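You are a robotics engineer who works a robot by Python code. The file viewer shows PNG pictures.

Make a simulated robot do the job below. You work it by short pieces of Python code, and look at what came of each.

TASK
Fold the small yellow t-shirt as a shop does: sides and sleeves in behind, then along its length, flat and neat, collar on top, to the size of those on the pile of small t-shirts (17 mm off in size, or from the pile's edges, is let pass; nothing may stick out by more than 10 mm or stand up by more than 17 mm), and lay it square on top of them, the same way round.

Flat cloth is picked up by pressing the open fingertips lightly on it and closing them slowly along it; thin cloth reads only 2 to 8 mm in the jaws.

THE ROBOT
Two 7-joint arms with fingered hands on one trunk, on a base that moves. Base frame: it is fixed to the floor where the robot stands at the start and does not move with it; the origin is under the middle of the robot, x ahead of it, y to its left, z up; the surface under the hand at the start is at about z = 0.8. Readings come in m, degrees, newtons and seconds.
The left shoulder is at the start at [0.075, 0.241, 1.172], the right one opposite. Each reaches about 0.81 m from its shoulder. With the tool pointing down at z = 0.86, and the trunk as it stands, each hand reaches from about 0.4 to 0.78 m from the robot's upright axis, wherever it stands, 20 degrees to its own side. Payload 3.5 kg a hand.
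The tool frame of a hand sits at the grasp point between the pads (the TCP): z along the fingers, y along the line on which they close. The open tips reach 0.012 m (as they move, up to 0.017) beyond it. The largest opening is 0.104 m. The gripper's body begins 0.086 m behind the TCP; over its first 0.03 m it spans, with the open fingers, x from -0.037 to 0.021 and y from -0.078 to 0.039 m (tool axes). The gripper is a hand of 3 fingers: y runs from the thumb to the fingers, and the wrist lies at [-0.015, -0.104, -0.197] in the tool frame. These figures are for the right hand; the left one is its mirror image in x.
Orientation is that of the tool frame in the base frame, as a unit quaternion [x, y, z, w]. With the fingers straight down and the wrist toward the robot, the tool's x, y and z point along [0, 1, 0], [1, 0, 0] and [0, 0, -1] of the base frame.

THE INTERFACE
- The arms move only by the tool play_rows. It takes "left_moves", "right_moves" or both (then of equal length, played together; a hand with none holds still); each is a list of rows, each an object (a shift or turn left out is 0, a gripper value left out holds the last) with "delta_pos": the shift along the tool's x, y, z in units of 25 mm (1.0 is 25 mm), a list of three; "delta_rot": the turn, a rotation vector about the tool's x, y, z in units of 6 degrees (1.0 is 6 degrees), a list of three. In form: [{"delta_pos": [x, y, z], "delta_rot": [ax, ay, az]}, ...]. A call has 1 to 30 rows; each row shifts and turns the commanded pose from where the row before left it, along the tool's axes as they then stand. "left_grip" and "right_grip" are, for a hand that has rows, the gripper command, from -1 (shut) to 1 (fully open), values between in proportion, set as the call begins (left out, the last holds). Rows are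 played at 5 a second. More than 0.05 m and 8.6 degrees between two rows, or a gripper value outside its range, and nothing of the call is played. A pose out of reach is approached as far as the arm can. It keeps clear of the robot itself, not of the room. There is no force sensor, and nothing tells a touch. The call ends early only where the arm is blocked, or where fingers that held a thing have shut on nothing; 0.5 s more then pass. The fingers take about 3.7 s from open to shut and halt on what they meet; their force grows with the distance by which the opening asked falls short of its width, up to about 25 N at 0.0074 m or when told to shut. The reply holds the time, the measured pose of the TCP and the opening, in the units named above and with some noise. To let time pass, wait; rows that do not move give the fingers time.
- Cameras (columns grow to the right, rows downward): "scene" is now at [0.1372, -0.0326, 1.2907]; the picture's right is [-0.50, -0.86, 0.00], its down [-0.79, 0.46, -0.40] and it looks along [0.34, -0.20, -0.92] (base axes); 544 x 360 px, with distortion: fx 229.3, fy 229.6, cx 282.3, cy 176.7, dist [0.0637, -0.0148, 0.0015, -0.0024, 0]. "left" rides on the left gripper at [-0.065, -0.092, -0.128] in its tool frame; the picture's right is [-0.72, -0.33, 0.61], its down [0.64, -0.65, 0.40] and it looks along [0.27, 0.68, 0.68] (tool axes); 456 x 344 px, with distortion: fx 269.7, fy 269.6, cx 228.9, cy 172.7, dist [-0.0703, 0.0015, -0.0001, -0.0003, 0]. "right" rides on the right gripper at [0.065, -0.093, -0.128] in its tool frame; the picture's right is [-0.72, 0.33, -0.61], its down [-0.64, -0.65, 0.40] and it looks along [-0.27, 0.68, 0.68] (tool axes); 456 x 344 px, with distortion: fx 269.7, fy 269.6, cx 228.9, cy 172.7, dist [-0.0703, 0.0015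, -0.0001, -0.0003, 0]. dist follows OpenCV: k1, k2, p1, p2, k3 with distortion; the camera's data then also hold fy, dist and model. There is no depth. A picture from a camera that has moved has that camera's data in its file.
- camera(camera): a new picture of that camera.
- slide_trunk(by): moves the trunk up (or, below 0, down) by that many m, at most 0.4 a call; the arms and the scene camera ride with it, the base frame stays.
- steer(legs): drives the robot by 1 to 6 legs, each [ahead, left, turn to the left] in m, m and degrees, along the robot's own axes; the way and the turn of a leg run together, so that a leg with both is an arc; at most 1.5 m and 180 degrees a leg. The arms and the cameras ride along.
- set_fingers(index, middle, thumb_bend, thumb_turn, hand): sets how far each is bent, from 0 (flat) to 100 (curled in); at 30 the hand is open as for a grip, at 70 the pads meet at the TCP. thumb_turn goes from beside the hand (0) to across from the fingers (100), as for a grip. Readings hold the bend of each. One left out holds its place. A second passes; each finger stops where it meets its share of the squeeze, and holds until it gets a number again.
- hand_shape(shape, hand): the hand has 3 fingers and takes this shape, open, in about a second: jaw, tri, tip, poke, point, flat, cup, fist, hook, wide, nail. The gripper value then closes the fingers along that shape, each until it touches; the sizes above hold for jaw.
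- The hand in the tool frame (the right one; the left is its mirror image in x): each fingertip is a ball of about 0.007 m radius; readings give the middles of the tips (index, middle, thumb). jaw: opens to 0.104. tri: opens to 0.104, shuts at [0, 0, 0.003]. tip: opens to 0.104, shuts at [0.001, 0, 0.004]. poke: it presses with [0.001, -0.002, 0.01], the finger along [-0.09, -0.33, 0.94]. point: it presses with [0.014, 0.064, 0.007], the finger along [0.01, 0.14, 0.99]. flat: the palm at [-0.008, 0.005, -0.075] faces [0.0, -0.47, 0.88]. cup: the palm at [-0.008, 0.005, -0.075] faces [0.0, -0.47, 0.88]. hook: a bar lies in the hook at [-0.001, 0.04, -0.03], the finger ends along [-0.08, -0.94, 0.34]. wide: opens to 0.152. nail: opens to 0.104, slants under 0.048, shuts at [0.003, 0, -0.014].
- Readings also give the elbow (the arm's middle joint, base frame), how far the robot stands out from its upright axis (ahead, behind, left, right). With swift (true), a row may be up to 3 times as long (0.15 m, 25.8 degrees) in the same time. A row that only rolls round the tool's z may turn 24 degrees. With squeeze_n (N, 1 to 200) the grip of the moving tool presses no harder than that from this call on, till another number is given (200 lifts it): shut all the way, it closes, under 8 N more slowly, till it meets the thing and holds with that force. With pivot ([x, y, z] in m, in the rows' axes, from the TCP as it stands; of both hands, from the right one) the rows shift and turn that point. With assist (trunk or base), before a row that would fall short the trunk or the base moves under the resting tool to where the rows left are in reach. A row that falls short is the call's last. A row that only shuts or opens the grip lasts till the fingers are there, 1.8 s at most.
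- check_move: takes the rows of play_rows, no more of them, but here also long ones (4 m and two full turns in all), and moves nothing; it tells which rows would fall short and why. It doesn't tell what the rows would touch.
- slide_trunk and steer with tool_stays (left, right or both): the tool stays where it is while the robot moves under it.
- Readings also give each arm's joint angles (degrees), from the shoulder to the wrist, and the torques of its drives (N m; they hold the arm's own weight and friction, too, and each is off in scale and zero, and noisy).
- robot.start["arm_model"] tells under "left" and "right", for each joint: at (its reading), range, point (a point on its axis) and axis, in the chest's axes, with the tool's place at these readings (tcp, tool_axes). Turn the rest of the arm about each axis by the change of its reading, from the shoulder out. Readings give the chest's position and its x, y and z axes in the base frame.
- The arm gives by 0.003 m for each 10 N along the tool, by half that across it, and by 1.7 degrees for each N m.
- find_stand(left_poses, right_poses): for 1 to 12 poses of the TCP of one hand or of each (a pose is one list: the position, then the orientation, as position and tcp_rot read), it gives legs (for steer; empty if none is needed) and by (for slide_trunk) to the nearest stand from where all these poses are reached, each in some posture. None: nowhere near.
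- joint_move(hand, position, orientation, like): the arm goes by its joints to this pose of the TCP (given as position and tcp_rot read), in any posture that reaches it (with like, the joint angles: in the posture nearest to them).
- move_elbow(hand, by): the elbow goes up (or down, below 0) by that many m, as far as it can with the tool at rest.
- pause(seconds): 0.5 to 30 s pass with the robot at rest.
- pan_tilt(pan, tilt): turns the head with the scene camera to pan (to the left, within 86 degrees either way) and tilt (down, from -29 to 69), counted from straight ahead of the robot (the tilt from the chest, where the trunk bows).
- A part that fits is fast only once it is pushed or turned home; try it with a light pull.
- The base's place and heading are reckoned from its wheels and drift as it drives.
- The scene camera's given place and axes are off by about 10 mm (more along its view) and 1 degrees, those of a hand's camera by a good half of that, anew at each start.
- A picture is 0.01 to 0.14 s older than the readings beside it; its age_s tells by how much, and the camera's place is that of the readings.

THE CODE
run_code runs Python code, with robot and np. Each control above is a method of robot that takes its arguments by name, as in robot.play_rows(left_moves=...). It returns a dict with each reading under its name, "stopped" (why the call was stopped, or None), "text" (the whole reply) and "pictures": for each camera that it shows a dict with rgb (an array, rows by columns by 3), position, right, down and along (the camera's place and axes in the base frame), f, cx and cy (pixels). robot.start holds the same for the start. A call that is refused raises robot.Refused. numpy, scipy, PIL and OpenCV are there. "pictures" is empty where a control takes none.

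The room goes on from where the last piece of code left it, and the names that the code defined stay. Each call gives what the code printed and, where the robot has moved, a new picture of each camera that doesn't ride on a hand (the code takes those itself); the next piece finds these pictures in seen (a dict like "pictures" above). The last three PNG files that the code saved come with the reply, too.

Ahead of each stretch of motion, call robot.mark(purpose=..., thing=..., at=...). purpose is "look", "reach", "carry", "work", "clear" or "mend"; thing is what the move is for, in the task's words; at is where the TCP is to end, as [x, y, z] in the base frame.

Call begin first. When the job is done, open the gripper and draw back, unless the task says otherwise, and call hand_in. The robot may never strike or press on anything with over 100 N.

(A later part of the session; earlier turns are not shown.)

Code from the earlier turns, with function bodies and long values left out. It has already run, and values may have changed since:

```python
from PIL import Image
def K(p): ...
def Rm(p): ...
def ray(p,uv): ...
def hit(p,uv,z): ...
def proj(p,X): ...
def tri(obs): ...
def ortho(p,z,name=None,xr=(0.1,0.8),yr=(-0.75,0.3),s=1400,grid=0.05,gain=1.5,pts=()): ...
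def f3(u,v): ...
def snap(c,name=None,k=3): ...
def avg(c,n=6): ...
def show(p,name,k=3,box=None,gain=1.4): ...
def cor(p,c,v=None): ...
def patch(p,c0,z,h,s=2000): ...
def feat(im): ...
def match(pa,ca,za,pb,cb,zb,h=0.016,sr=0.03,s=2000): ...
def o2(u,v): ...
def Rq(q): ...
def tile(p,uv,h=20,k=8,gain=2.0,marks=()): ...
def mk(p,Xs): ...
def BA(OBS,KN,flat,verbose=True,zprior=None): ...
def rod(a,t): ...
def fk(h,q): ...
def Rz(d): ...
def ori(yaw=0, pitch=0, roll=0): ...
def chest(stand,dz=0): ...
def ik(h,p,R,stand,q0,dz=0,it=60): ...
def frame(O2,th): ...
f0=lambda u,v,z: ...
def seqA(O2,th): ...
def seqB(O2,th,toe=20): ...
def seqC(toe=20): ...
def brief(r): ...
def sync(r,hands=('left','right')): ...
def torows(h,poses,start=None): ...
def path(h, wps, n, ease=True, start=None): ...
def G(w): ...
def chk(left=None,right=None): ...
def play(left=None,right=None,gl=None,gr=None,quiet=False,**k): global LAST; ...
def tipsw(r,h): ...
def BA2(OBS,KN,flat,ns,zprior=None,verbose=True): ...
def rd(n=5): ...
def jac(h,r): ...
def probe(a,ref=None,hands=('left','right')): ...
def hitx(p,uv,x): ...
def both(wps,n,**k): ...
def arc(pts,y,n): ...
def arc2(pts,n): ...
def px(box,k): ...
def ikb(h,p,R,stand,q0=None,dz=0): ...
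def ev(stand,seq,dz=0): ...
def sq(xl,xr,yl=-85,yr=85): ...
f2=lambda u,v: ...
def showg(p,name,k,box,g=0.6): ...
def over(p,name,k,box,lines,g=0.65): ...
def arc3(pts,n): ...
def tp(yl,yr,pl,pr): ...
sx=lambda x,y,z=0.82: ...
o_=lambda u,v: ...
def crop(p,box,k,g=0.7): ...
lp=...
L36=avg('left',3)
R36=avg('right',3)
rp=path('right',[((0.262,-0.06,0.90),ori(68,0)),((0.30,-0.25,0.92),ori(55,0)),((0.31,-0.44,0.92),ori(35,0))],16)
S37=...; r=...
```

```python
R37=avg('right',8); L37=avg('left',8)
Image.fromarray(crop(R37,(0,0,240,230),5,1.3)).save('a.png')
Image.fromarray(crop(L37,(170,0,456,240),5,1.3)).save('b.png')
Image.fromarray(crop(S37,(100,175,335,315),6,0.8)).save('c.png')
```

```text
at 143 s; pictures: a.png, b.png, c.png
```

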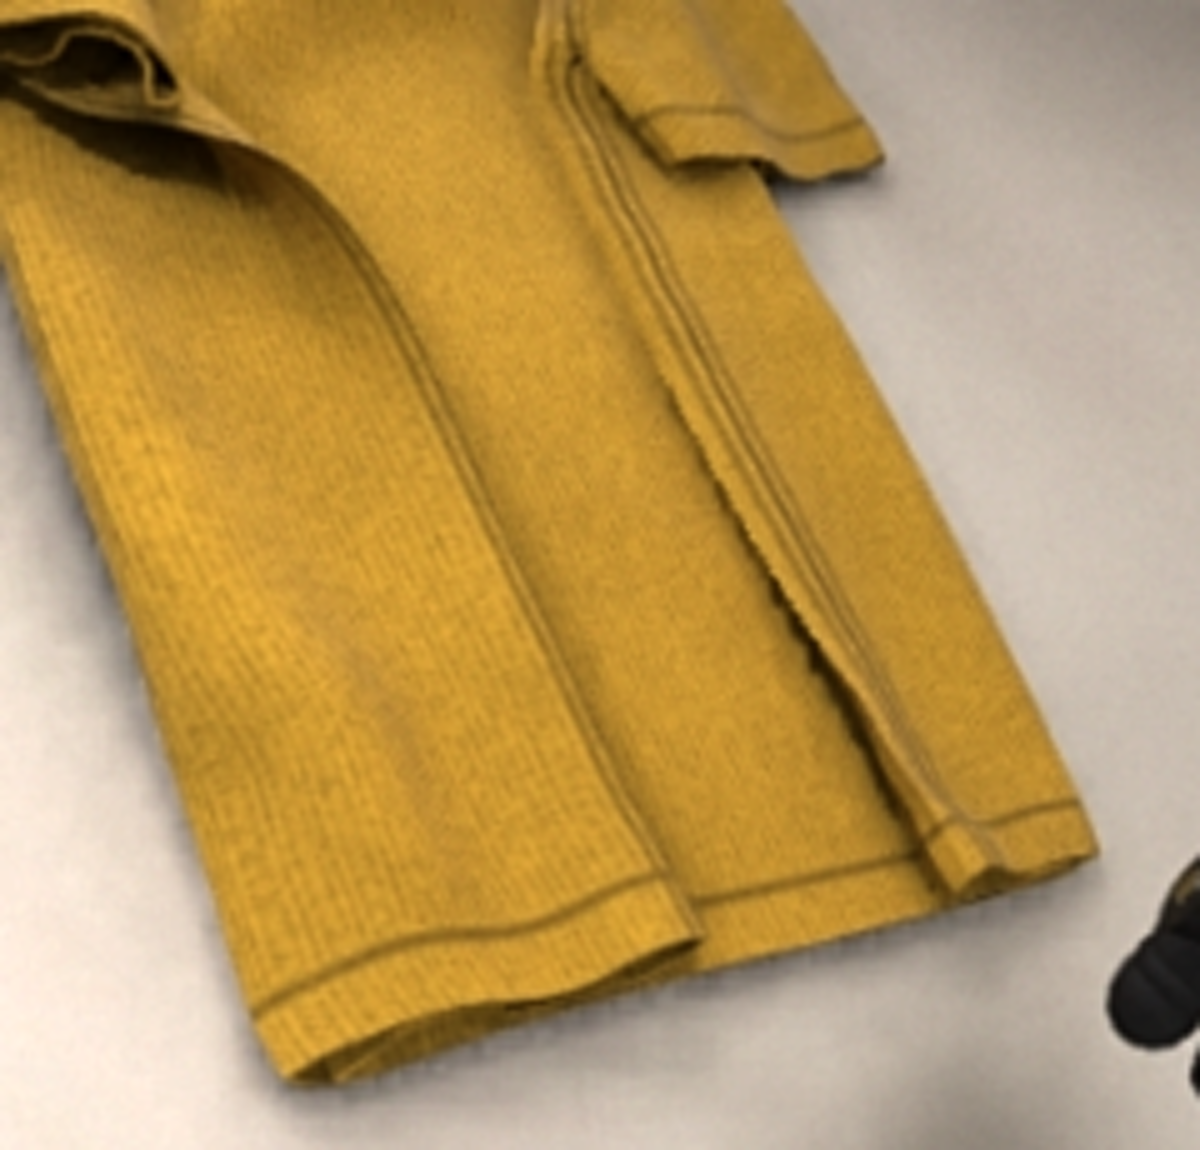

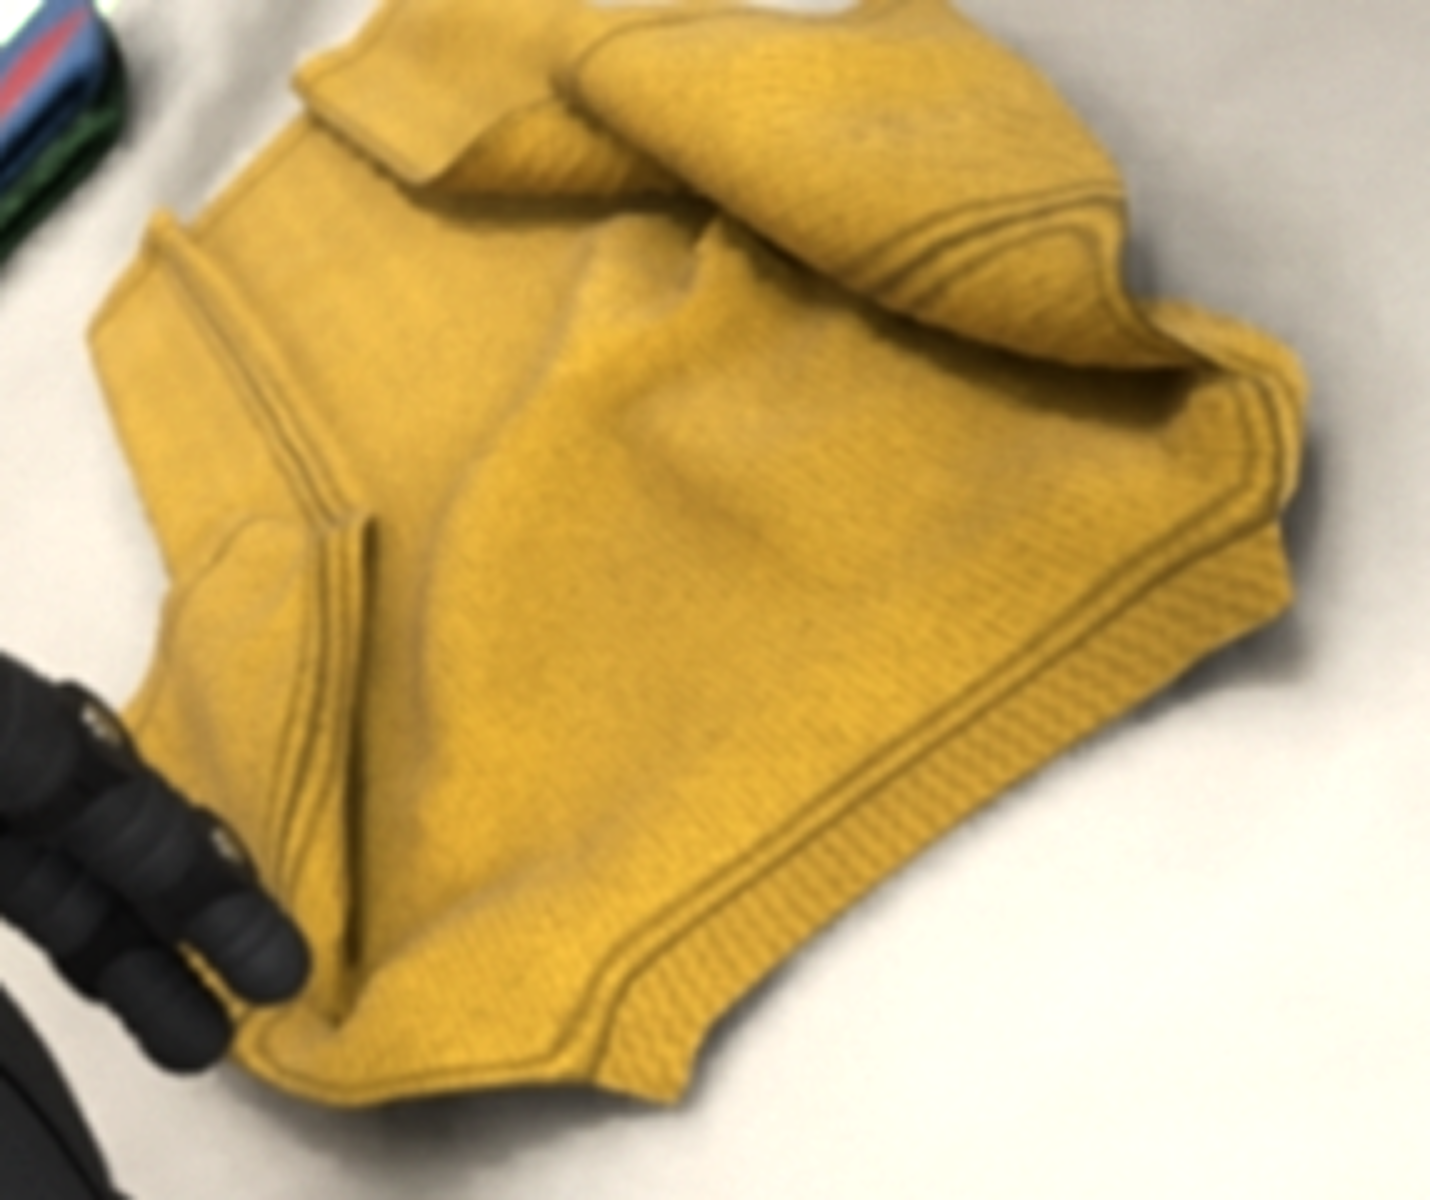

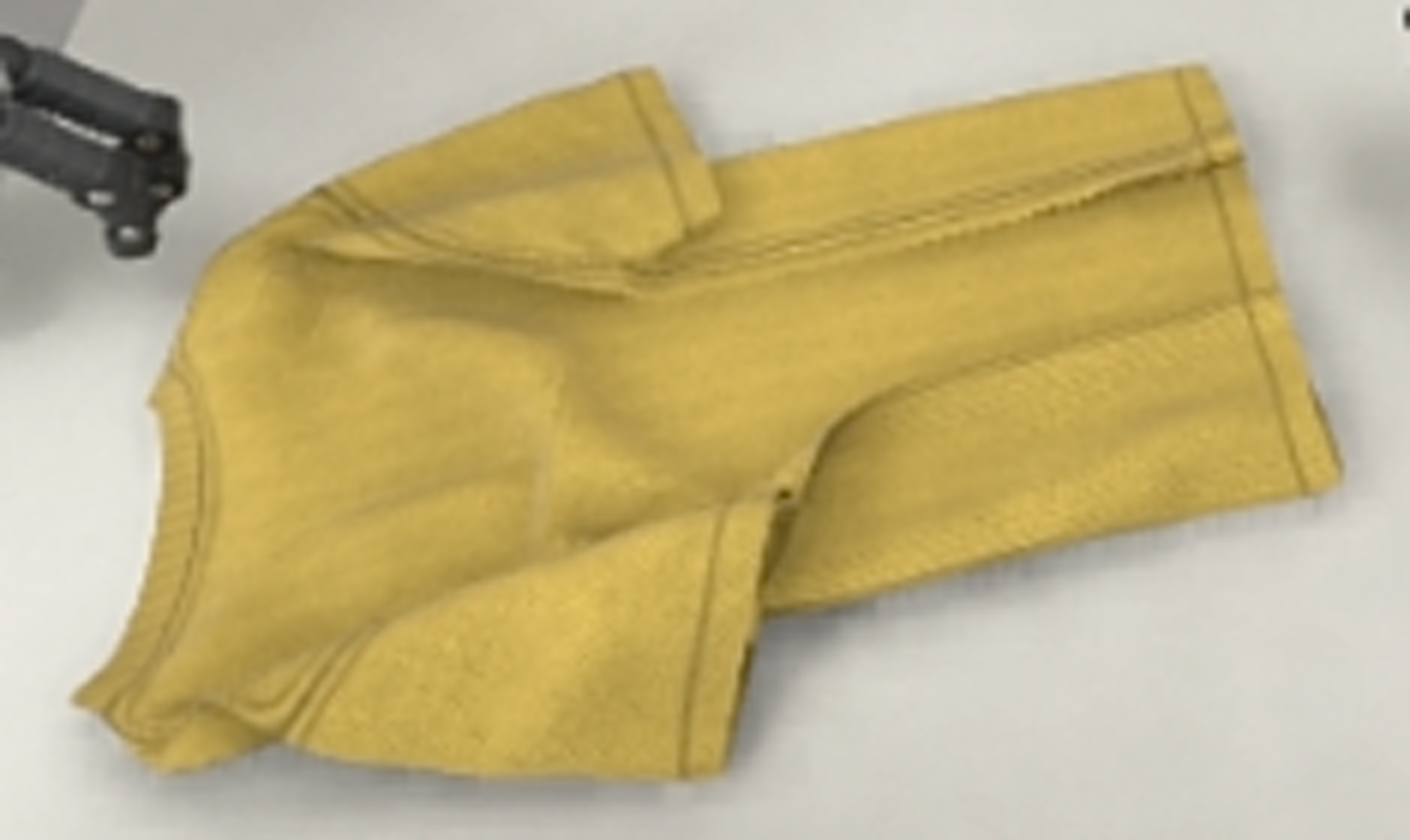

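```python
A=np.array
seq=[('smooth',A([0.31,0.01,0.815]),ori(-10,0),A([0.345,-0.2,0.815]),ori(20,0)),
('smooth2',A([0.32,0.04,0.815]),ori(-10,0),A([0.345,-0.2,0.815]),ori(20,0)),
('ntip',A([0.36,0.10,0.88]),ori(-25,0),A([0.205,-0.14,0.813]),ori(28,8)),
('nmid',A([0.36,0.10,0.88]),ori(-25,0),A([0.27,-0.08,0.93]),ori(22,0)),
('nend',A([0.36,0.10,0.88]),ori(-25,0),A([0.43,-0.045,0.83]),ori(17,-10)),
('ftip',A([0.475,-0.10,0.813]),ori(-27,-8),A([0.39,-0.36,0.815]),ori(10,0)),
('fmid',A([0.40,-0.06,0.95]),ori(-22,0),A([0.38,-0.37,0.86]),ori(10,0)),
('fend',A([0.245,-0.045,0.83]),ori(-17,25),A([0.345,-0.37,0.825]),ori(10,20)),
('frel',A([0.20,-0.04,0.835]),ori(-17,5),A([0.31,-0.37,0.825]),ori(10,5))]
for s_ in [(-0.22,-0.17,0),(-0.20,-0.15,0),(-0.24,-0.15,0)]: ev(s_,seq)
```

```text
stand (-0.22, -0.17, 0) 0
smooth    |l e   0 d0.39 w(0.43,0.21) q[65, 46, -77, 107, 34, -62, 58] |r e   0 d0.46 w(0.47,-0.08) q[70, 20, -80, 87, 35, -63, 52]
smooth2   |l e   0 d0.40 w(0.44,0.24) q[62, 49, -73, 105, 36, -59, 52] |r e   0 d0.46 w(0.47,-0.08) q[68, 20, -77, 87, 33, -64, 51]
ntip      |l e   0 d0.44 w(0.49,0.33) q[71, 55, -69, 94, 66, -52, 14] |r e   0 d0.36 w(0.32,-0.04) q[55, 20, -82, 115, 10, -76, 62]
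nmid      |l e   0 d0.44 w(0.49,0.33) q[70, 55, -67, 94, 66, -54, 13] |r e   0 d0.43 w(0.40,0.04) q[82, 4, -81, 95, 41, -84, 66]
nend      |l e   0 d0.44 w(0.49,0.33) q[68, 54, -65, 94, 65, -54, 13] |r e  97 d0.58 w(0.57,0.02) q[80, -15, -79, 25, 50, -58, 35]
ftip      |l e  13 d0.58 w(0.62,0.12) q[82, -10, -56, 4, 60, -48, -17] |r e   0 d0.47 w(0.51,-0.22) q[69, 37, -75, 85, 42, -56, 45]
fmid      |l e   0 d0.46 w(0.53,0.16) q[86, 31, -75, 86, 58, -66, 34] |r e   0 d0.44 w(0.50,-0.23) q[71, 41, -72, 93, 45, -62, 44]
fend      |l e   0 d0.31 w(0.30,0.19) q[42, 50, -74, 127, -13, -59, 75] |r e   0 d0.39 w(0.40,-0.24) q[50, 49, -67, 108, 6, -50, 66]
frel      |l e   0 d0.29 w(0.31,0.18) q[50, 49, -72, 133, 17, -75, 64] |r e   0 d0.38 w(0.41,-0.24) q[56, 49, -68, 111, 27, -62, 56]
stand (-0.2, -0.15, 0) 0
smooth    |l e   0 d0.38 w(0.41,0.19) q[64, 45, -78, 111, 30, -66, 62] |r e   0 d0.44 w(0.45,-0.10) q[69, 25, -80, 94, 33, -65, 55]
smooth2   |l e   0 d0.38 w(0.42,0.22) q[62, 49, -74, 109, 33, -63, 57] |r e   0 d0.44 w(0.45,-0.10) q[67, 25, -77, 94, 32, -66, 53]
ntip      |l e   0 d0.42 w(0.47,0.31) q[71, 56, -70, 100, 62, -54, 21] |r e   0 d0.34 w(0.30,-0.06) q[52, 24, -82, 121, 8, -78, 62]
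nmid      |l e   0 d0.42 w(0.47,0.31) q[69, 56, -68, 100, 62, -55, 20] |r e   0 d0.41 w(0.38,0.02) q[82, 8, -81, 103, 40, -86, 69]
nend      |l e   0 d0.42 w(0.47,0.31) q[68, 55, -66, 100, 61, -55, 20] |r e  32 d0.58 w(0.56,0.05) q[79, -21, -64, 21, 39, -60, 29]
ftip      |l e   0 d0.58 w(0.61,0.10) q[79, -3, -68, 25, 62, -52, -1] |r e   0 d0.45 w(0.49,-0.24) q[59, 40, -62, 91, 38, -61, 40]
fmid      |l e   0 d0.45 w(0.51,0.14) q[83, 30, -71, 91, 54, -71, 38] |r e   0 d0.42 w(0.48,-0.25) q[63, 44, -61, 98, 42, -66, 41]
fend      |l e   0 d0.30 w(0.28,0.17) q[39, 47, -74, 130, -16, -64, 73] |r e   0 d0.37 w(0.38,-0.26) q[41, 52, -58, 113, 6, -49, 62]
frel      |l e   0 d0.27 w(0.29,0.16) q[47, 45, -71, 136, 13, -80, 64] |r e   0 d0.36 w(0.39,-0.26) q[49, 53, -61, 116, 27, -62, 53]
stand (-0.24, -0.15, 0) 0
smooth    |l e   0 d0.41 w(0.45,0.19) q[66, 41, -77, 101, 34, -63, 57] |r e   0 d0.47 w(0.49,-0.10) q[71, 21, -79, 83, 37, -60, 48]
smooth2   |l e   0 d0.42 w(0.46,0.22) q[64, 44, -73, 99, 37, -60, 51] |r e   0 d0.47 w(0.49,-0.10) q[69, 21, -76, 83, 36, -61, 46]
ntip      |l e   0 d0.45 w(0.51,0.31) q[73, 50, -70, 89, 65, -54, 14] |r e   0 d0.37 w(0.34,-0.06) q[55, 24, -79, 114, 12, -72, 59]
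nmid      |l e   0 d0.45 w(0.51,0.31) q[71, 49, -67, 89, 65, -55, 13] |r e   0 d0.44 w(0.42,0.02) q[82, 7, -79, 95, 41, -82, 62]
nend      |l e   0 d0.45 w(0.51,0.31) q[70, 49, -65, 89, 64, -55, 13] |r e  80 d0.58 w(0.58,0.01) q[83, -21, -94, 9, 74, -51, 24]
ftip      |l e  33 d0.58 w(0.62,0.10) q[81, -9, -66, 10, 65, -48, -11] |r e   0 d0.48 w(0.53,-0.24) q[71, 37, -75, 79, 46, -53, 40]
fmid      |l e   0 d0.49 w(0.55,0.14) q[86, 25, -74, 78, 58, -65, 32] |r e   0 d0.46 w(0.52,-0.25) q[72, 41, -71, 87, 48, -59, 39]
fend      |l e   0 d0.33 w(0.32,0.17) q[45, 45, -74, 123, -11, -60, 73] |r e   0 d0.40 w(0.42,-0.26) q[51, 49, -65, 104, 10, -45, 62]
frel      |l e   0 d0.31 w(0.33,0.16) q[53, 44, -73, 128, 18, -75, 63] |r e   0 d0.39 w(0.43,-0.26) q[58, 50, -67, 106, 31, -58, 52]
at 143 s; pictures: none, as the robot has not moved
```

```python
seq[4]=('nend',A([0.36,0.10,0.88]),ori(-25,0),A([0.445,-0.045,0.825]),ori(17,5))
for s_ in [(-0.18,-0.12,0),(-0.175,-0.14,0),(-0.19,-0.11,0)]: ev(s_,seq)
```

```text
stand (-0.18, -0.12, 0) 0
smooth    |l e   0 d0.36 w(0.39,0.16) q[64, 42, -80, 114, 27, -71, 67] |r e   0 d0.41 w(0.43,-0.13) q[67, 32, -80, 102, 33, -65, 56]
smooth2   |l e   0 d0.37 w(0.40,0.19) q[61, 46, -76, 113, 29, -68, 62] |r e   0 d0.41 w(0.43,-0.13) q[65, 31, -77, 102, 32, -66, 54]
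ntip      |l e   0 d0.39 w(0.45,0.28) q[70, 55, -71, 107, 56, -56, 29] |r e   0 d0.31 w(0.28,-0.09) q[49, 30, -81, 127, 6, -78, 62]
nmid      |l e   0 d0.39 w(0.45,0.28) q[69, 55, -69, 107, 56, -57, 28] |r e   0 d0.37 w(0.36,-0.01) q[82, 14, -82, 112, 41, -88, 71]
nend      |l e   0 d0.39 w(0.45,0.28) q[68, 55, -68, 107, 56, -58, 28] |r e   0 d0.54 w(0.51,0.03) q[74, -4, -81, 55, 31, -55, 53]
ftip      |l e   0 d0.57 w(0.59,0.07) q[77, 0, -72, 37, 57, -55, 10] |r e   0 d0.43 w(0.47,-0.27) q[65, 49, -74, 97, 42, -55, 46]
fmid      |l e   0 d0.43 w(0.49,0.11) q[83, 27, -73, 95, 52, -73, 44] |r e   0 d0.41 w(0.46,-0.28) q[67, 53, -70, 103, 46, -60, 44]
fend      |l e   0 d0.29 w(0.26,0.14) q[40, 42, -78, 131, -20, -71, 74] |r e   0 d0.36 w(0.36,-0.29) q[43, 60, -64, 116, 4, -45, 69]
frel      |l e   0 d0.27 w(0.27,0.13) q[45, 38, -73, 137, 8, -87, 65] |r e   0 d0.34 w(0.37,-0.29) q[51, 61, -66, 119, 28, -57, 57]
stand (-0.175, -0.14, 0) 0
smooth    |l e   0 d0.35 w(0.38,0.18) q[63, 46, -79, 116, 28, -70, 66] |r e   0 d0.41 w(0.43,-0.11) q[67, 29, -81, 102, 31, -67, 58]
smooth2   |l e   0 d0.36 w(0.39,0.21) q[60, 50, -75, 115, 30, -66, 61] |r e   0 d0.41 w(0.43,-0.11) q[65, 28, -78, 102, 31, -68, 56]
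ntip      |l e   0 d0.39 w(0.45,0.30) q[70, 59, -71, 107, 59, -55, 26] |r e   0 d0.32 w(0.27,-0.07) q[49, 26, -82, 126, 5, -80, 63]
nmid      |l e   0 d0.39 w(0.45,0.30) q[68, 58, -68, 107, 58, -55, 26] |r e   0 d0.38 w(0.35,0.01) q[82, 10, -83, 110, 40, -89, 73]
nend      |l e   0 d0.39 w(0.45,0.30) q[66, 58, -67, 107, 58, -56, 25] |r e   0 d0.55 w(0.51,0.05) q[75, -7, -82, 52, 31, -55, 54]
ftip      |l e   0 d0.56 w(0.59,0.09) q[76, 5, -71, 45, 56, -56, 13] |r e   0 d0.42 w(0.46,-0.25) q[66, 47, -75, 98, 39, -57, 49]
fmid      |l e   0 d0.42 w(0.48,0.13) q[82, 31, -72, 98, 52, -73, 43] |r e   0 d0.40 w(0.45,-0.26) q[68, 51, -71, 105, 44, -62, 48]
fend      |l e   0 d0.29 w(0.25,0.16) q[38, 46, -76, 133, -20, -68, 74] |r e   0 d0.35 w(0.36,-0.27) q[44, 58, -65, 118, 2, -49, 70]
frel      |l e   0 d0.26 w(0.26,0.15) q[44, 43, -72, 139, 9, -85, 65] |r e   0 d0.34 w(0.37,-0.27) q[51, 59, -66, 121, 25, -60, 59]
stand (-0.19, -0.11, 0) 0
smooth    |l e   0 d0.37 w(0.40,0.15) q[64, 39, -80, 112, 28, -71, 67] |r e   0 d0.42 w(0.44,-0.14) q[67, 33, -79, 100, 34, -63, 53]
smooth2   |l e   0 d0.38 w(0.41,0.18) q[62, 43, -76, 111, 30, -68, 62] |r e   0 d0.42 w(0.44,-0.14) q[65, 32, -76, 100, 33, -64, 51]
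ntip      |l e   0 d0.40 w(0.46,0.27) q[71, 53, -72, 104, 56, -57, 29] |r e   0 d0.31 w(0.29,-0.10) q[49, 32, -80, 127, 7, -76, 61]
nmid      |l e   0 d0.40 w(0.46,0.27) q[70, 52, -69, 104, 56, -58, 28] |r e   0 d0.37 w(0.37,-0.02) q[81, 16, -81, 112, 41, -87, 69]
nend      |l e   0 d0.40 w(0.46,0.27) q[69, 52, -68, 104, 56, -58, 28] |r e   0 d0.54 w(0.52,0.02) q[74, -3, -80, 53, 32, -54, 51]
ftip      |l e   0 d0.58 w(0.60,0.06) q[79, -8, -70, 22, 61, -51, 3] |r e   0 d0.44 w(0.48,-0.28) q[65, 48, -73, 94, 44, -53, 43]
fmid      |l e   0 d0.45 w(0.50,0.10) q[84, 25, -74, 91, 52, -72, 43] |r e   0 d0.42 w(0.47,-0.29) q[67, 53, -69, 100, 48, -59, 41]
fend      |l e   0 d0.30 w(0.27,0.13) q[42, 39, -78, 129, -18, -71, 73] |r e   0 d0.37 w(0.37,-0.30) q[43, 61, -62, 114, 6, -43, 67]
frel      |l e   0 d0.28 w(0.28,0.12) q[47, 36, -74, 134, 9, -87, 65] |r e   0 d0.35 w(0.38,-0.30) q[51, 62, -65, 117, 30, -55, 55]
at 143 s; pictures: none, as the robot has not moved
```

```python
robot.mark(purpose='mend',thing='small yellow t-shirt',at=[0.278,0.192,0.865])
r=robot.steer(legs=[[-0.091,0.080,5.5]]); LAST=r; sync(r); brief(r)
S38=avg('scene',8); L38=avg('left',4); R38=avg('right',4)
ortho(cor(S38,'scene'),0.806,'a.png',xr=(0.13,0.58),yr=(-0.48,0.10),s=2200)
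Image.fromarray(np.hstack([crop(L38,(0,0,456,344),2,1.2),crop(R38,(0,0,456,344),2,1.2)])).save('b.png')
Image.fromarray(crop(S38,(160,140,395,280),6,0.8)).save('c.png')
```

```text
t 144.1 stopped None base [-0.1826, -0.1318, -0.5] chest [-0.1288, -0.1333, 1.1756]
  left [0.2765, 0.1937, 0.8651] [0.995, 0.092, 0.004, 0.037] w 0.0372 q [60.1, 69.6, -62.3, 91.5, 116.4, -63.5, -71.9] elb [0.002, 0.38, 1.102]
     tips [[-0.0069, 0.0248, 0.0028], [0.0108, 0.0246, 0.0044], [0.0003, -0.0265, 0.0033]] bend [57.0, 56.0, 56.0, 100.0] tq [4.81, 6.57, 8.87, 0.79, 0.66, 0.29, 0.16]
  right [0.2387, -0.3144, 0.9201] [0.42, 0.907, 0.001, -0.002] w 0.036 q [71.3, 64.9, -71.6, 132.9, 60.0, -59.5, 29.6] elb [0.029, -0.636, 1.11]
     tips [[0.0061, 0.0256, 0.0043], [-0.0111, 0.0252, 0.0039], [-0.0003, -0.0265, 0.003]] bend [57.0, 56.0, 56.0, 100.0] tq [8.64, 3.1, 4.59, 0.84, -0.23, 0.59, 0.0]
at 144 s; pictures: scene, a.png, b.png, c.png
```

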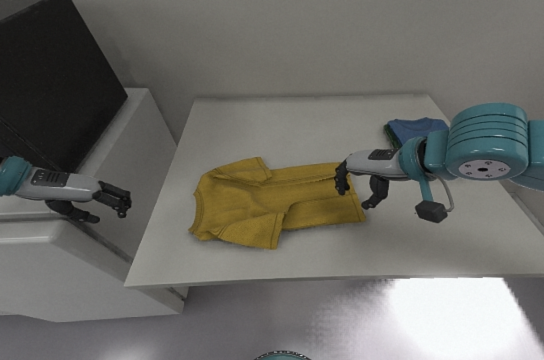

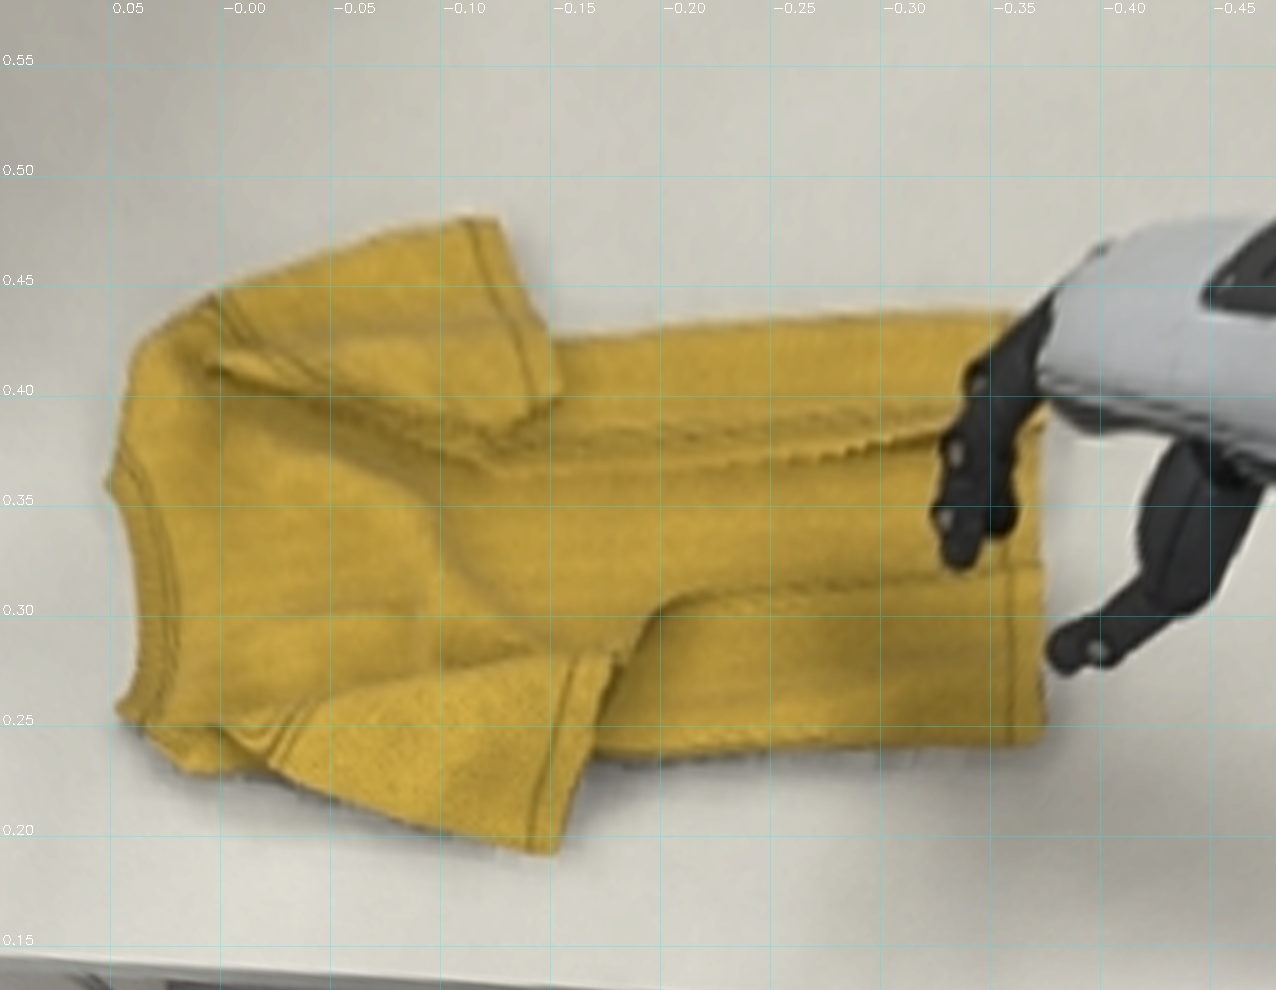

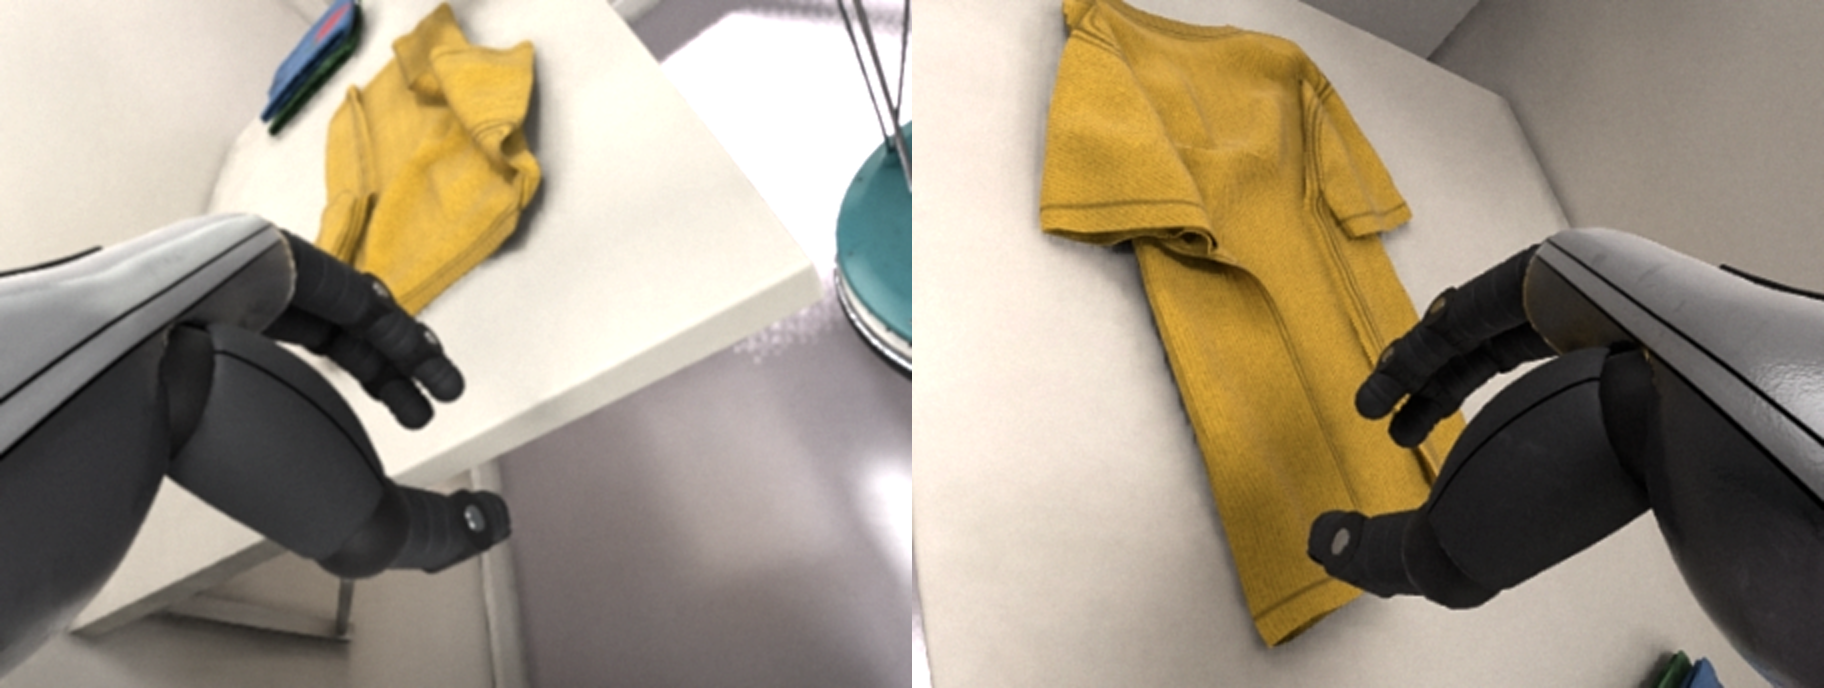

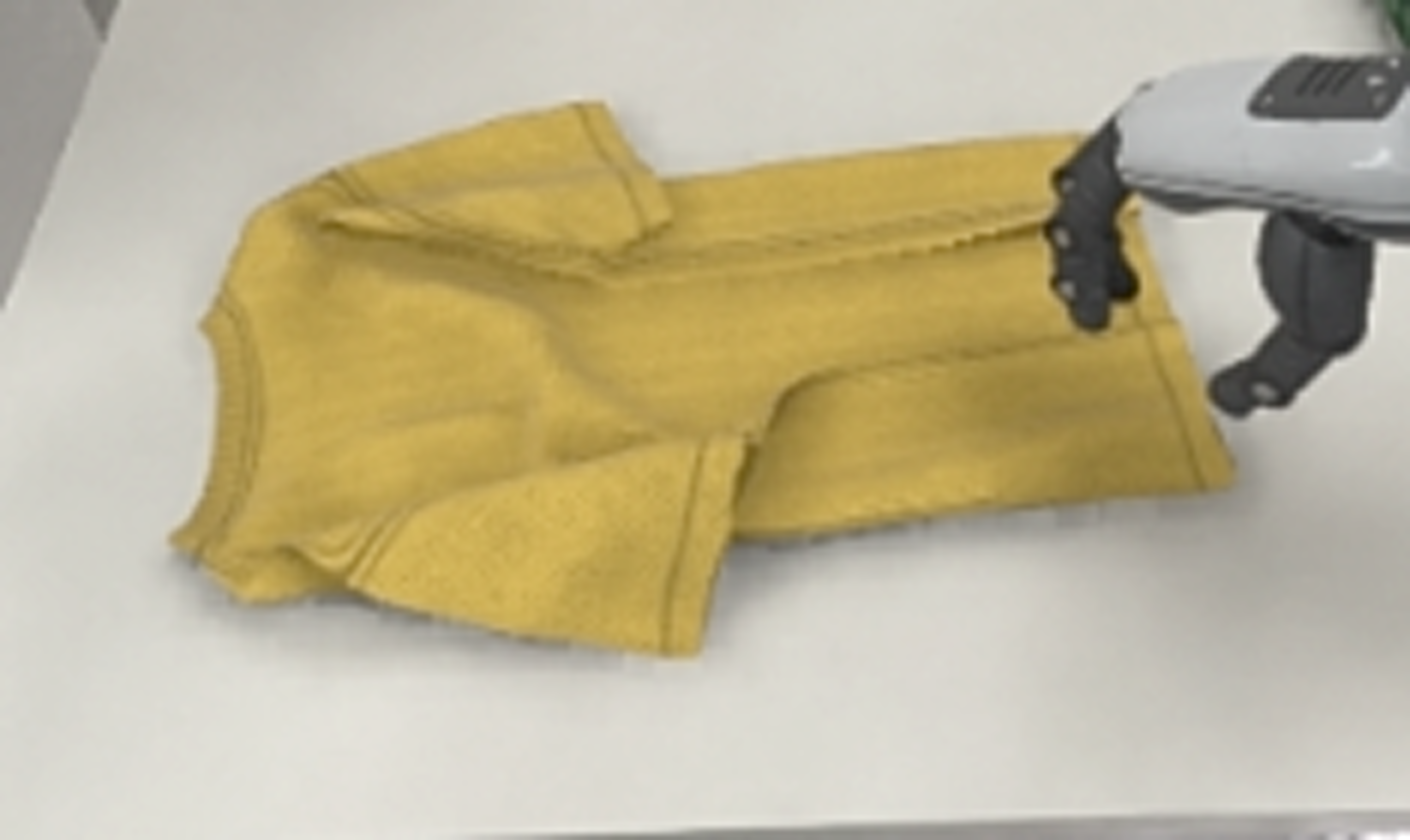

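```python
CS=cor(S38,'scene'); CL=cor(L38,'left'); CR=cor(R38,'right'); CS7=cor(S37,'scene'); CL7=cor(L37,'left'); CR7=cor(R37,'right')
z_=lambda u,v,k,o:((u+0.5)/k-0.5+o[0],(v+0.5)/k-0.5+o[1])
s8=lambda u,v:(CS,z_(u,v,6,(160,140))); s7=lambda u,v:(CS7,z_(u,v,6,(100,175)))
l8=lambda u,v:(CL,z_(u,v,2,(0,0))); r8=lambda u,v:(CR,z_(u-912,v,2,(0,0)))
l7=lambda u,v:(CL7,z_(u,v,5,(170,0))); r7=lambda u,v:(CR7,z_(u,v,5,(0,0)))
for n,o in dict(ntip=[s8(697,657),s7(725,778),l8(534,42),r8(1041,230)],
 ftip=[s8(604,101),s7(655,66),r8(1411,217),r7(884,160)],
 fcuff=[s8(675,217),s7(722,212),r8(1350,236),r7(668,168)],
 farmpit=[s8(612,280),s7(636,295),l7(372,516),l8(376,195)],
 colF=[s8(197,325),s7(148,402),l7(682,1104),r8(1230,25)],
 colN=[s8(168,545),s7(70,700),l7(1293,602)],
 hemN=[s8(1237,484),s7(1340,484),r8(1272,647),r7(290,1083)],
 hemF=[s7(1207,64),r7(1099,855),l7(88,335)],
 ridge=[s7(1238,142),r7(975,857),l7(160,212)],
 ridge0=[s7(1244,163),r7(950,895)],
 nflap=[s7(1283,292),r7(704,940),l7(298,75),l8(392,42)],
 nshp=[s8(352,583),s7(283,742),l7(1120,188),l8(522,122)],
 nshc=[s8(242,603),s7(170,772),l8(540,178)],
 ntop=[s8(747,432),s7(772,497),r8(1210,222),l8(434,45)],
 fshp=[s8(335,170),s7(330,184),r8(1328,82)]).items():
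    X,e=tri(o); print(n,np.round(X,4),e)
```

```text
ntip [ 0.1933 -0.1518  0.8005] [0.0005, 0.0016, 0.0015, 0.0019]
ftip [ 0.4808 -0.1257  0.8066] [0.0009, 0.002, 0.0024, 0.0005]
fcuff [ 0.3927 -0.1554  0.8145] [0.0022, 0.0026, 0.0043, 0.0012]
farmpit [ 0.367  -0.124   0.8056] [0.0026, 0.0035, 0.0008, 0.0034]
colF [0.3628 0.0546 0.8022] [0.0003, 0.0014, 0.001, 0.001]
colN [0.2556 0.046  0.8098] [0.0021, 0.0011, 0.0014]
hemN [ 0.2452 -0.3727  0.8056] [0.002, 0.0001, 0.0009, 0.0013]
hemF [ 0.4395 -0.369   0.8045] [0.0015, 0.0012, 0.0006]
ridge [ 0.3864 -0.3676  0.8196] [0.0023, 0.0022, 0.0019]
ridge0 [ 0.38   -0.3713  0.8147] [0.0007, 0.0007]
nflap [ 0.3166 -0.3697  0.8179] [0.0005, 0.0022, 0.0015, 0.0014]
nshp [ 0.2255 -0.0271  0.821 ] [0.0004, 0.0018, 0.0027, 0.0029]
nshc [0.2298 0.0151 0.8056] [0.0016, 0.0012, 0.001]
ntop [ 0.2586 -0.1759  0.8463] [0.0016, 0.0036, 0.0029, 0.0052]
fshp [ 0.4334 -0.0018  0.819 ] [0.0006, 0.0031, 0.0028]
at 144 s; pictures: none, as the robot has not moved
```

```python
lp=path('left',[((0.305,0.08,0.865),ori(-42,1)),((0.315,0.012,0.845),ori(-8,1)),((0.315,0.008,0.8128),ori(-6,1))],17)
rp=path('right',[((0.305,-0.24,0.895),ori(28,0)),((0.337,-0.202,0.85),ori(20,0)),((0.337,-0.20,0.8125),ori(20,0))],17)
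r=chk(lp,rp)
if 'every row is in reach' in r['text']:
    robot.mark(purpose='mend',thing='small yellow t-shirt',at=[0.315,0.008,0.8128])
    r=play(lp,rp,gl=G(0.06),gr=G(0.014)); probe(r)
    L39=avg('left',3); R39=avg('right',3); S39=avg('scene',4)
    Image.fromarray(np.hstack([crop(L39,(0,0,456,344),2,1.2),crop(R39,(0,0,456,344),2,1.2)])).save('b.png')
    ortho(cor(S39,'scene'),0.806,'a.png',xr=(0.13,0.58),yr=(-0.48,0.10),s=2200)
```

```text
every row is in reach
left fingertips at the last pose, as now bent (base frame): [[0.34, -0.001, 0.81], [0.342, 0.016, 0.809], [0.29, 0.01, 0.809]]
right fingertips at the last pose, as now bent (base frame): [[0.358, -0.186, 0.809], [0.364, -0.202, 0.809], [0.313, -0.209, 0.81]]
left pos [0.3151, 0.0079, 0.8136] err mm [ 0.1 -0.1  0.8] deg [ 0.1  0.2 -0.2] w 0.0578
right pos [0.3368, -0.1996, 0.8138] err mm [-0.2  0.4  1.3] deg [ 0.  -0.2 -0. ] w 0.0132
NOTE ["left joints allow a turn about the tool's z of: [210.0, -120.0]", "right joints allow a turn about the tool's z of: [140.0, -130.0]"]
t 148.0 stopped None base [-0.1829, -0.1315, -0.5] chest [-0.1291, -0.1333, 1.1758]
  left [0.3151, 0.0079, 0.8136] [0.744, 0.668, 0.005, 0.005] w 0.0578 q [55.6, 40.5, -70.4, 113.8, 23.3, -75.0, 64.4] elb [0.079, 0.282, 1.011]
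     tips [[-0.0059, 0.0372, 0.0037], [0.0113, 0.0372, 0.004], [0.0004, -0.0378, 0.0028]] bend [47.0, 47.0, 49.0, 100.0] tq [4.94, 0.66, 6.67, 2.48, -0.38, 0.27, 0.14]
  right [0.3368, -0.1996, 0.8138] [0.574, 0.819, 0.001, 0.001] w 0.0132 q [64.8, 29.9, -78.2, 102.5, 30.5, -67.0, 55.3] elb [0.121, -0.501, 1.024]
     tips [[0.0056, 0.0136, 0.0046], [-0.011, 0.0133, 0.0042], [-0.0008, -0.0153, 0.0034]] bend [65.0, 65.0, 65.0, 100.0] tq [11.22, 0.86, 3.94, 2.47, -0.07, 0.36, 0.02]
   left tipz [3.7 4.  2.8] tipy [ 37.2  37.2 -37.8] low [0.8034 0.8031 0.8033]
   right tipz [4.6 4.2 3.4] tipy [ 13.6  13.3 -15.3] low [0.8022 0.8026 0.8034]
at 148 s; pictures: scene, b.png, a.png
```

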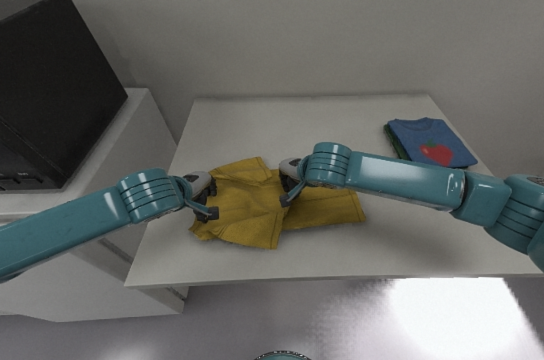

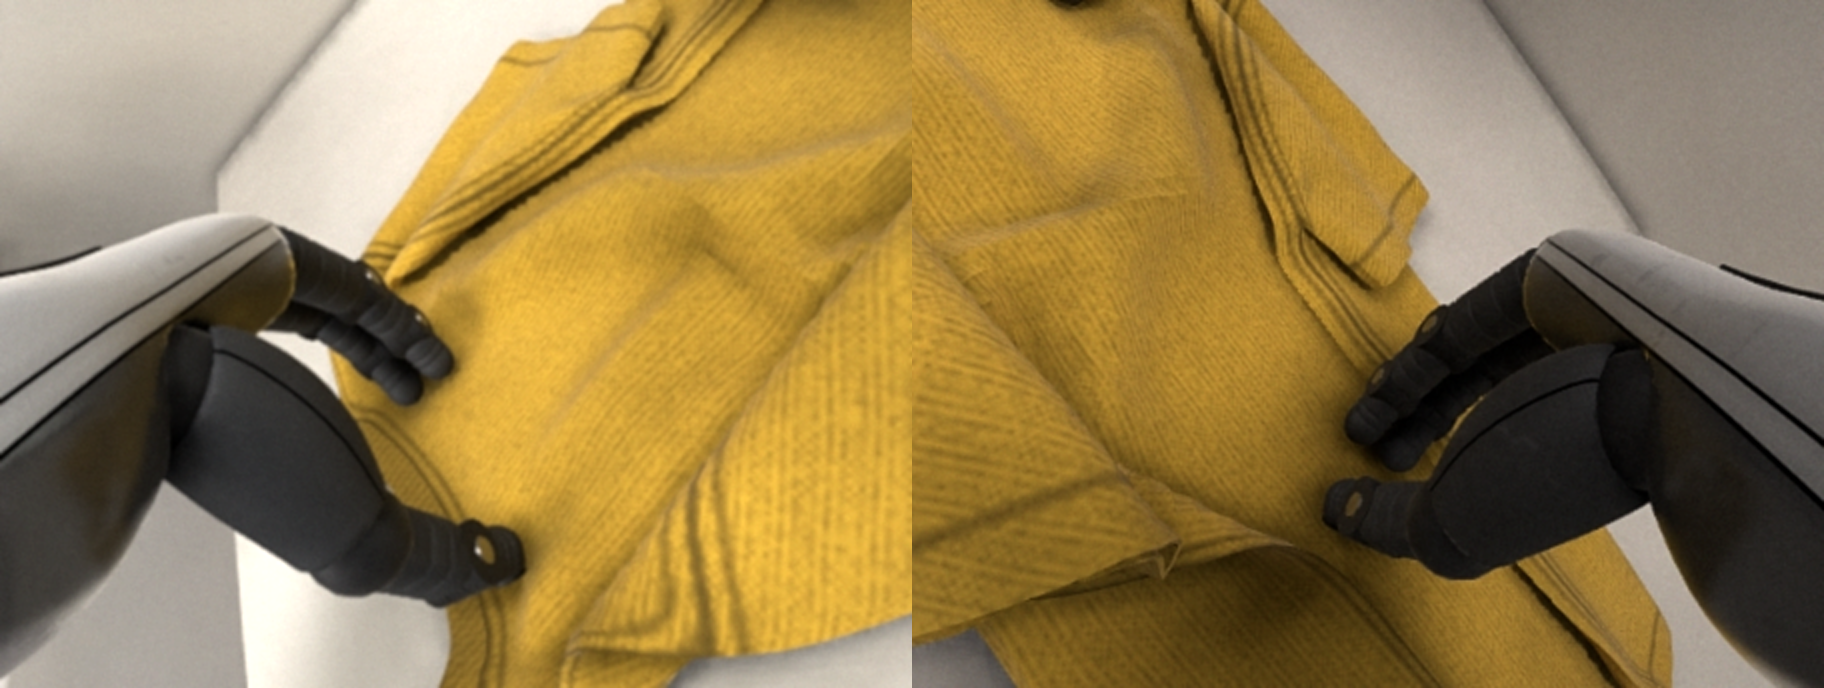

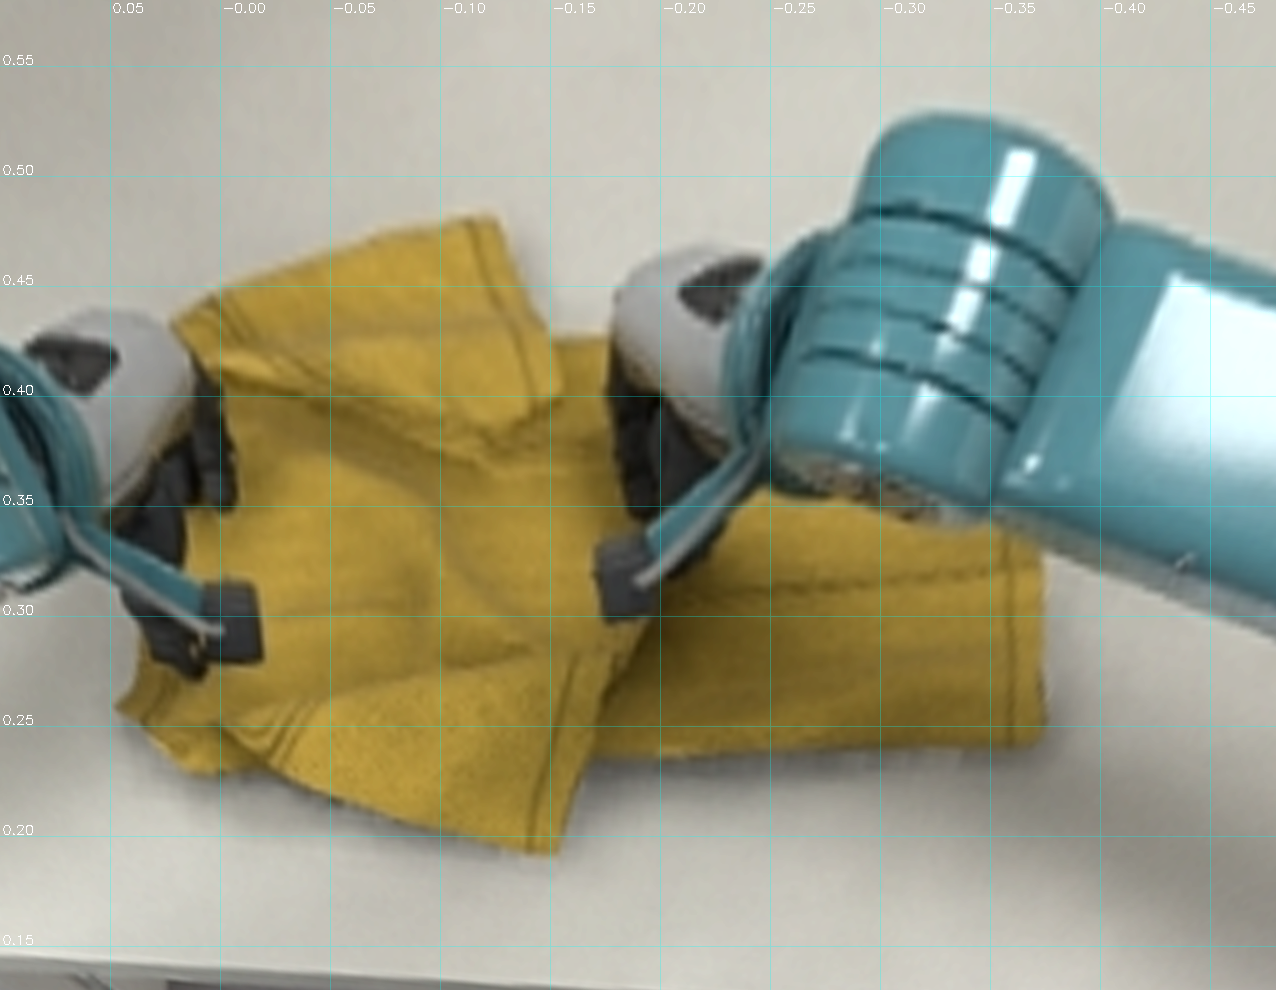

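```python
lp=path('left',[((0.324,0.033,0.8128),ori(-7,1))],7)
robot.mark(purpose='mend',thing='small yellow t-shirt',at=[0.324,0.033,0.8128])
r=play(lp,None); probe(r)
L40=avg('left',3); R40=avg('right',3); S40=avg('scene',4)
Image.fromarray(np.hstack([crop(L40,(0,0,456,344),2,1.2),crop(R40,(0,0,456,344),2,1.2)])).save('b.png')
ortho(cor(S40,'scene'),0.806,'a.png',xr=(0.13,0.58),yr=(-0.48,0.10),s=2200)
```

```text
left pos [0.3234, 0.0313, 0.8137] err mm [-0.6 -1.7  0.9] deg [-0.3  0.   0.4] w 0.0588
NOTE ["left joints allow a turn about the tool's z of: [210.0, -120.0]"]
t 149.9 stopped None base [-0.1829, -0.1315, -0.5] chest [-0.1293, -0.1333, 1.1758]
  left [0.3234, 0.0313, 0.8137] [0.747, 0.665, 0.004, 0.008] w 0.0588 q [55.4, 44.1, -69.2, 113.0, 25.4, -70.9, 61.8] elb [0.071, 0.297, 1.019]
     tips [[-0.0059, 0.0372, 0.0037], [0.0113, 0.0372, 0.004], [-0.0006, -0.0377, 0.0033]] bend [47.0, 47.0, 48.0, 99.0] tq [5.06, 3.94, 7.28, 1.47, -0.39, 0.13, 0.0]
  right [0.3363, -0.1995, 0.814] [0.574, 0.819, 0.001, 0.0] w 0.013 q [64.8, 30.0, -78.2, 102.5, 30.7, -67.0, 55.3] elb [0.121, -0.501, 1.024]
     tips [[0.0056, 0.0136, 0.0046], [-0.011, 0.0133, 0.0042], [-0.0008, -0.0153, 0.0034]] bend [65.0, 65.0, 66.0, 100.0] tq [11.44, 0.64, 4.11, 1.56, -0.19, 0.02, -0.13]
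   left tipz [3.7 4.  3.3] tipy [ 37.2  37.2 -37.7] low [0.8037 0.8033 0.8028]
   right tipz [4.6 4.2 3.4] tipy [ 13.6  13.3 -15.3] low [0.8024 0.8028 0.8036]
at 150 s; pictures: scene, b.png, a.png
```

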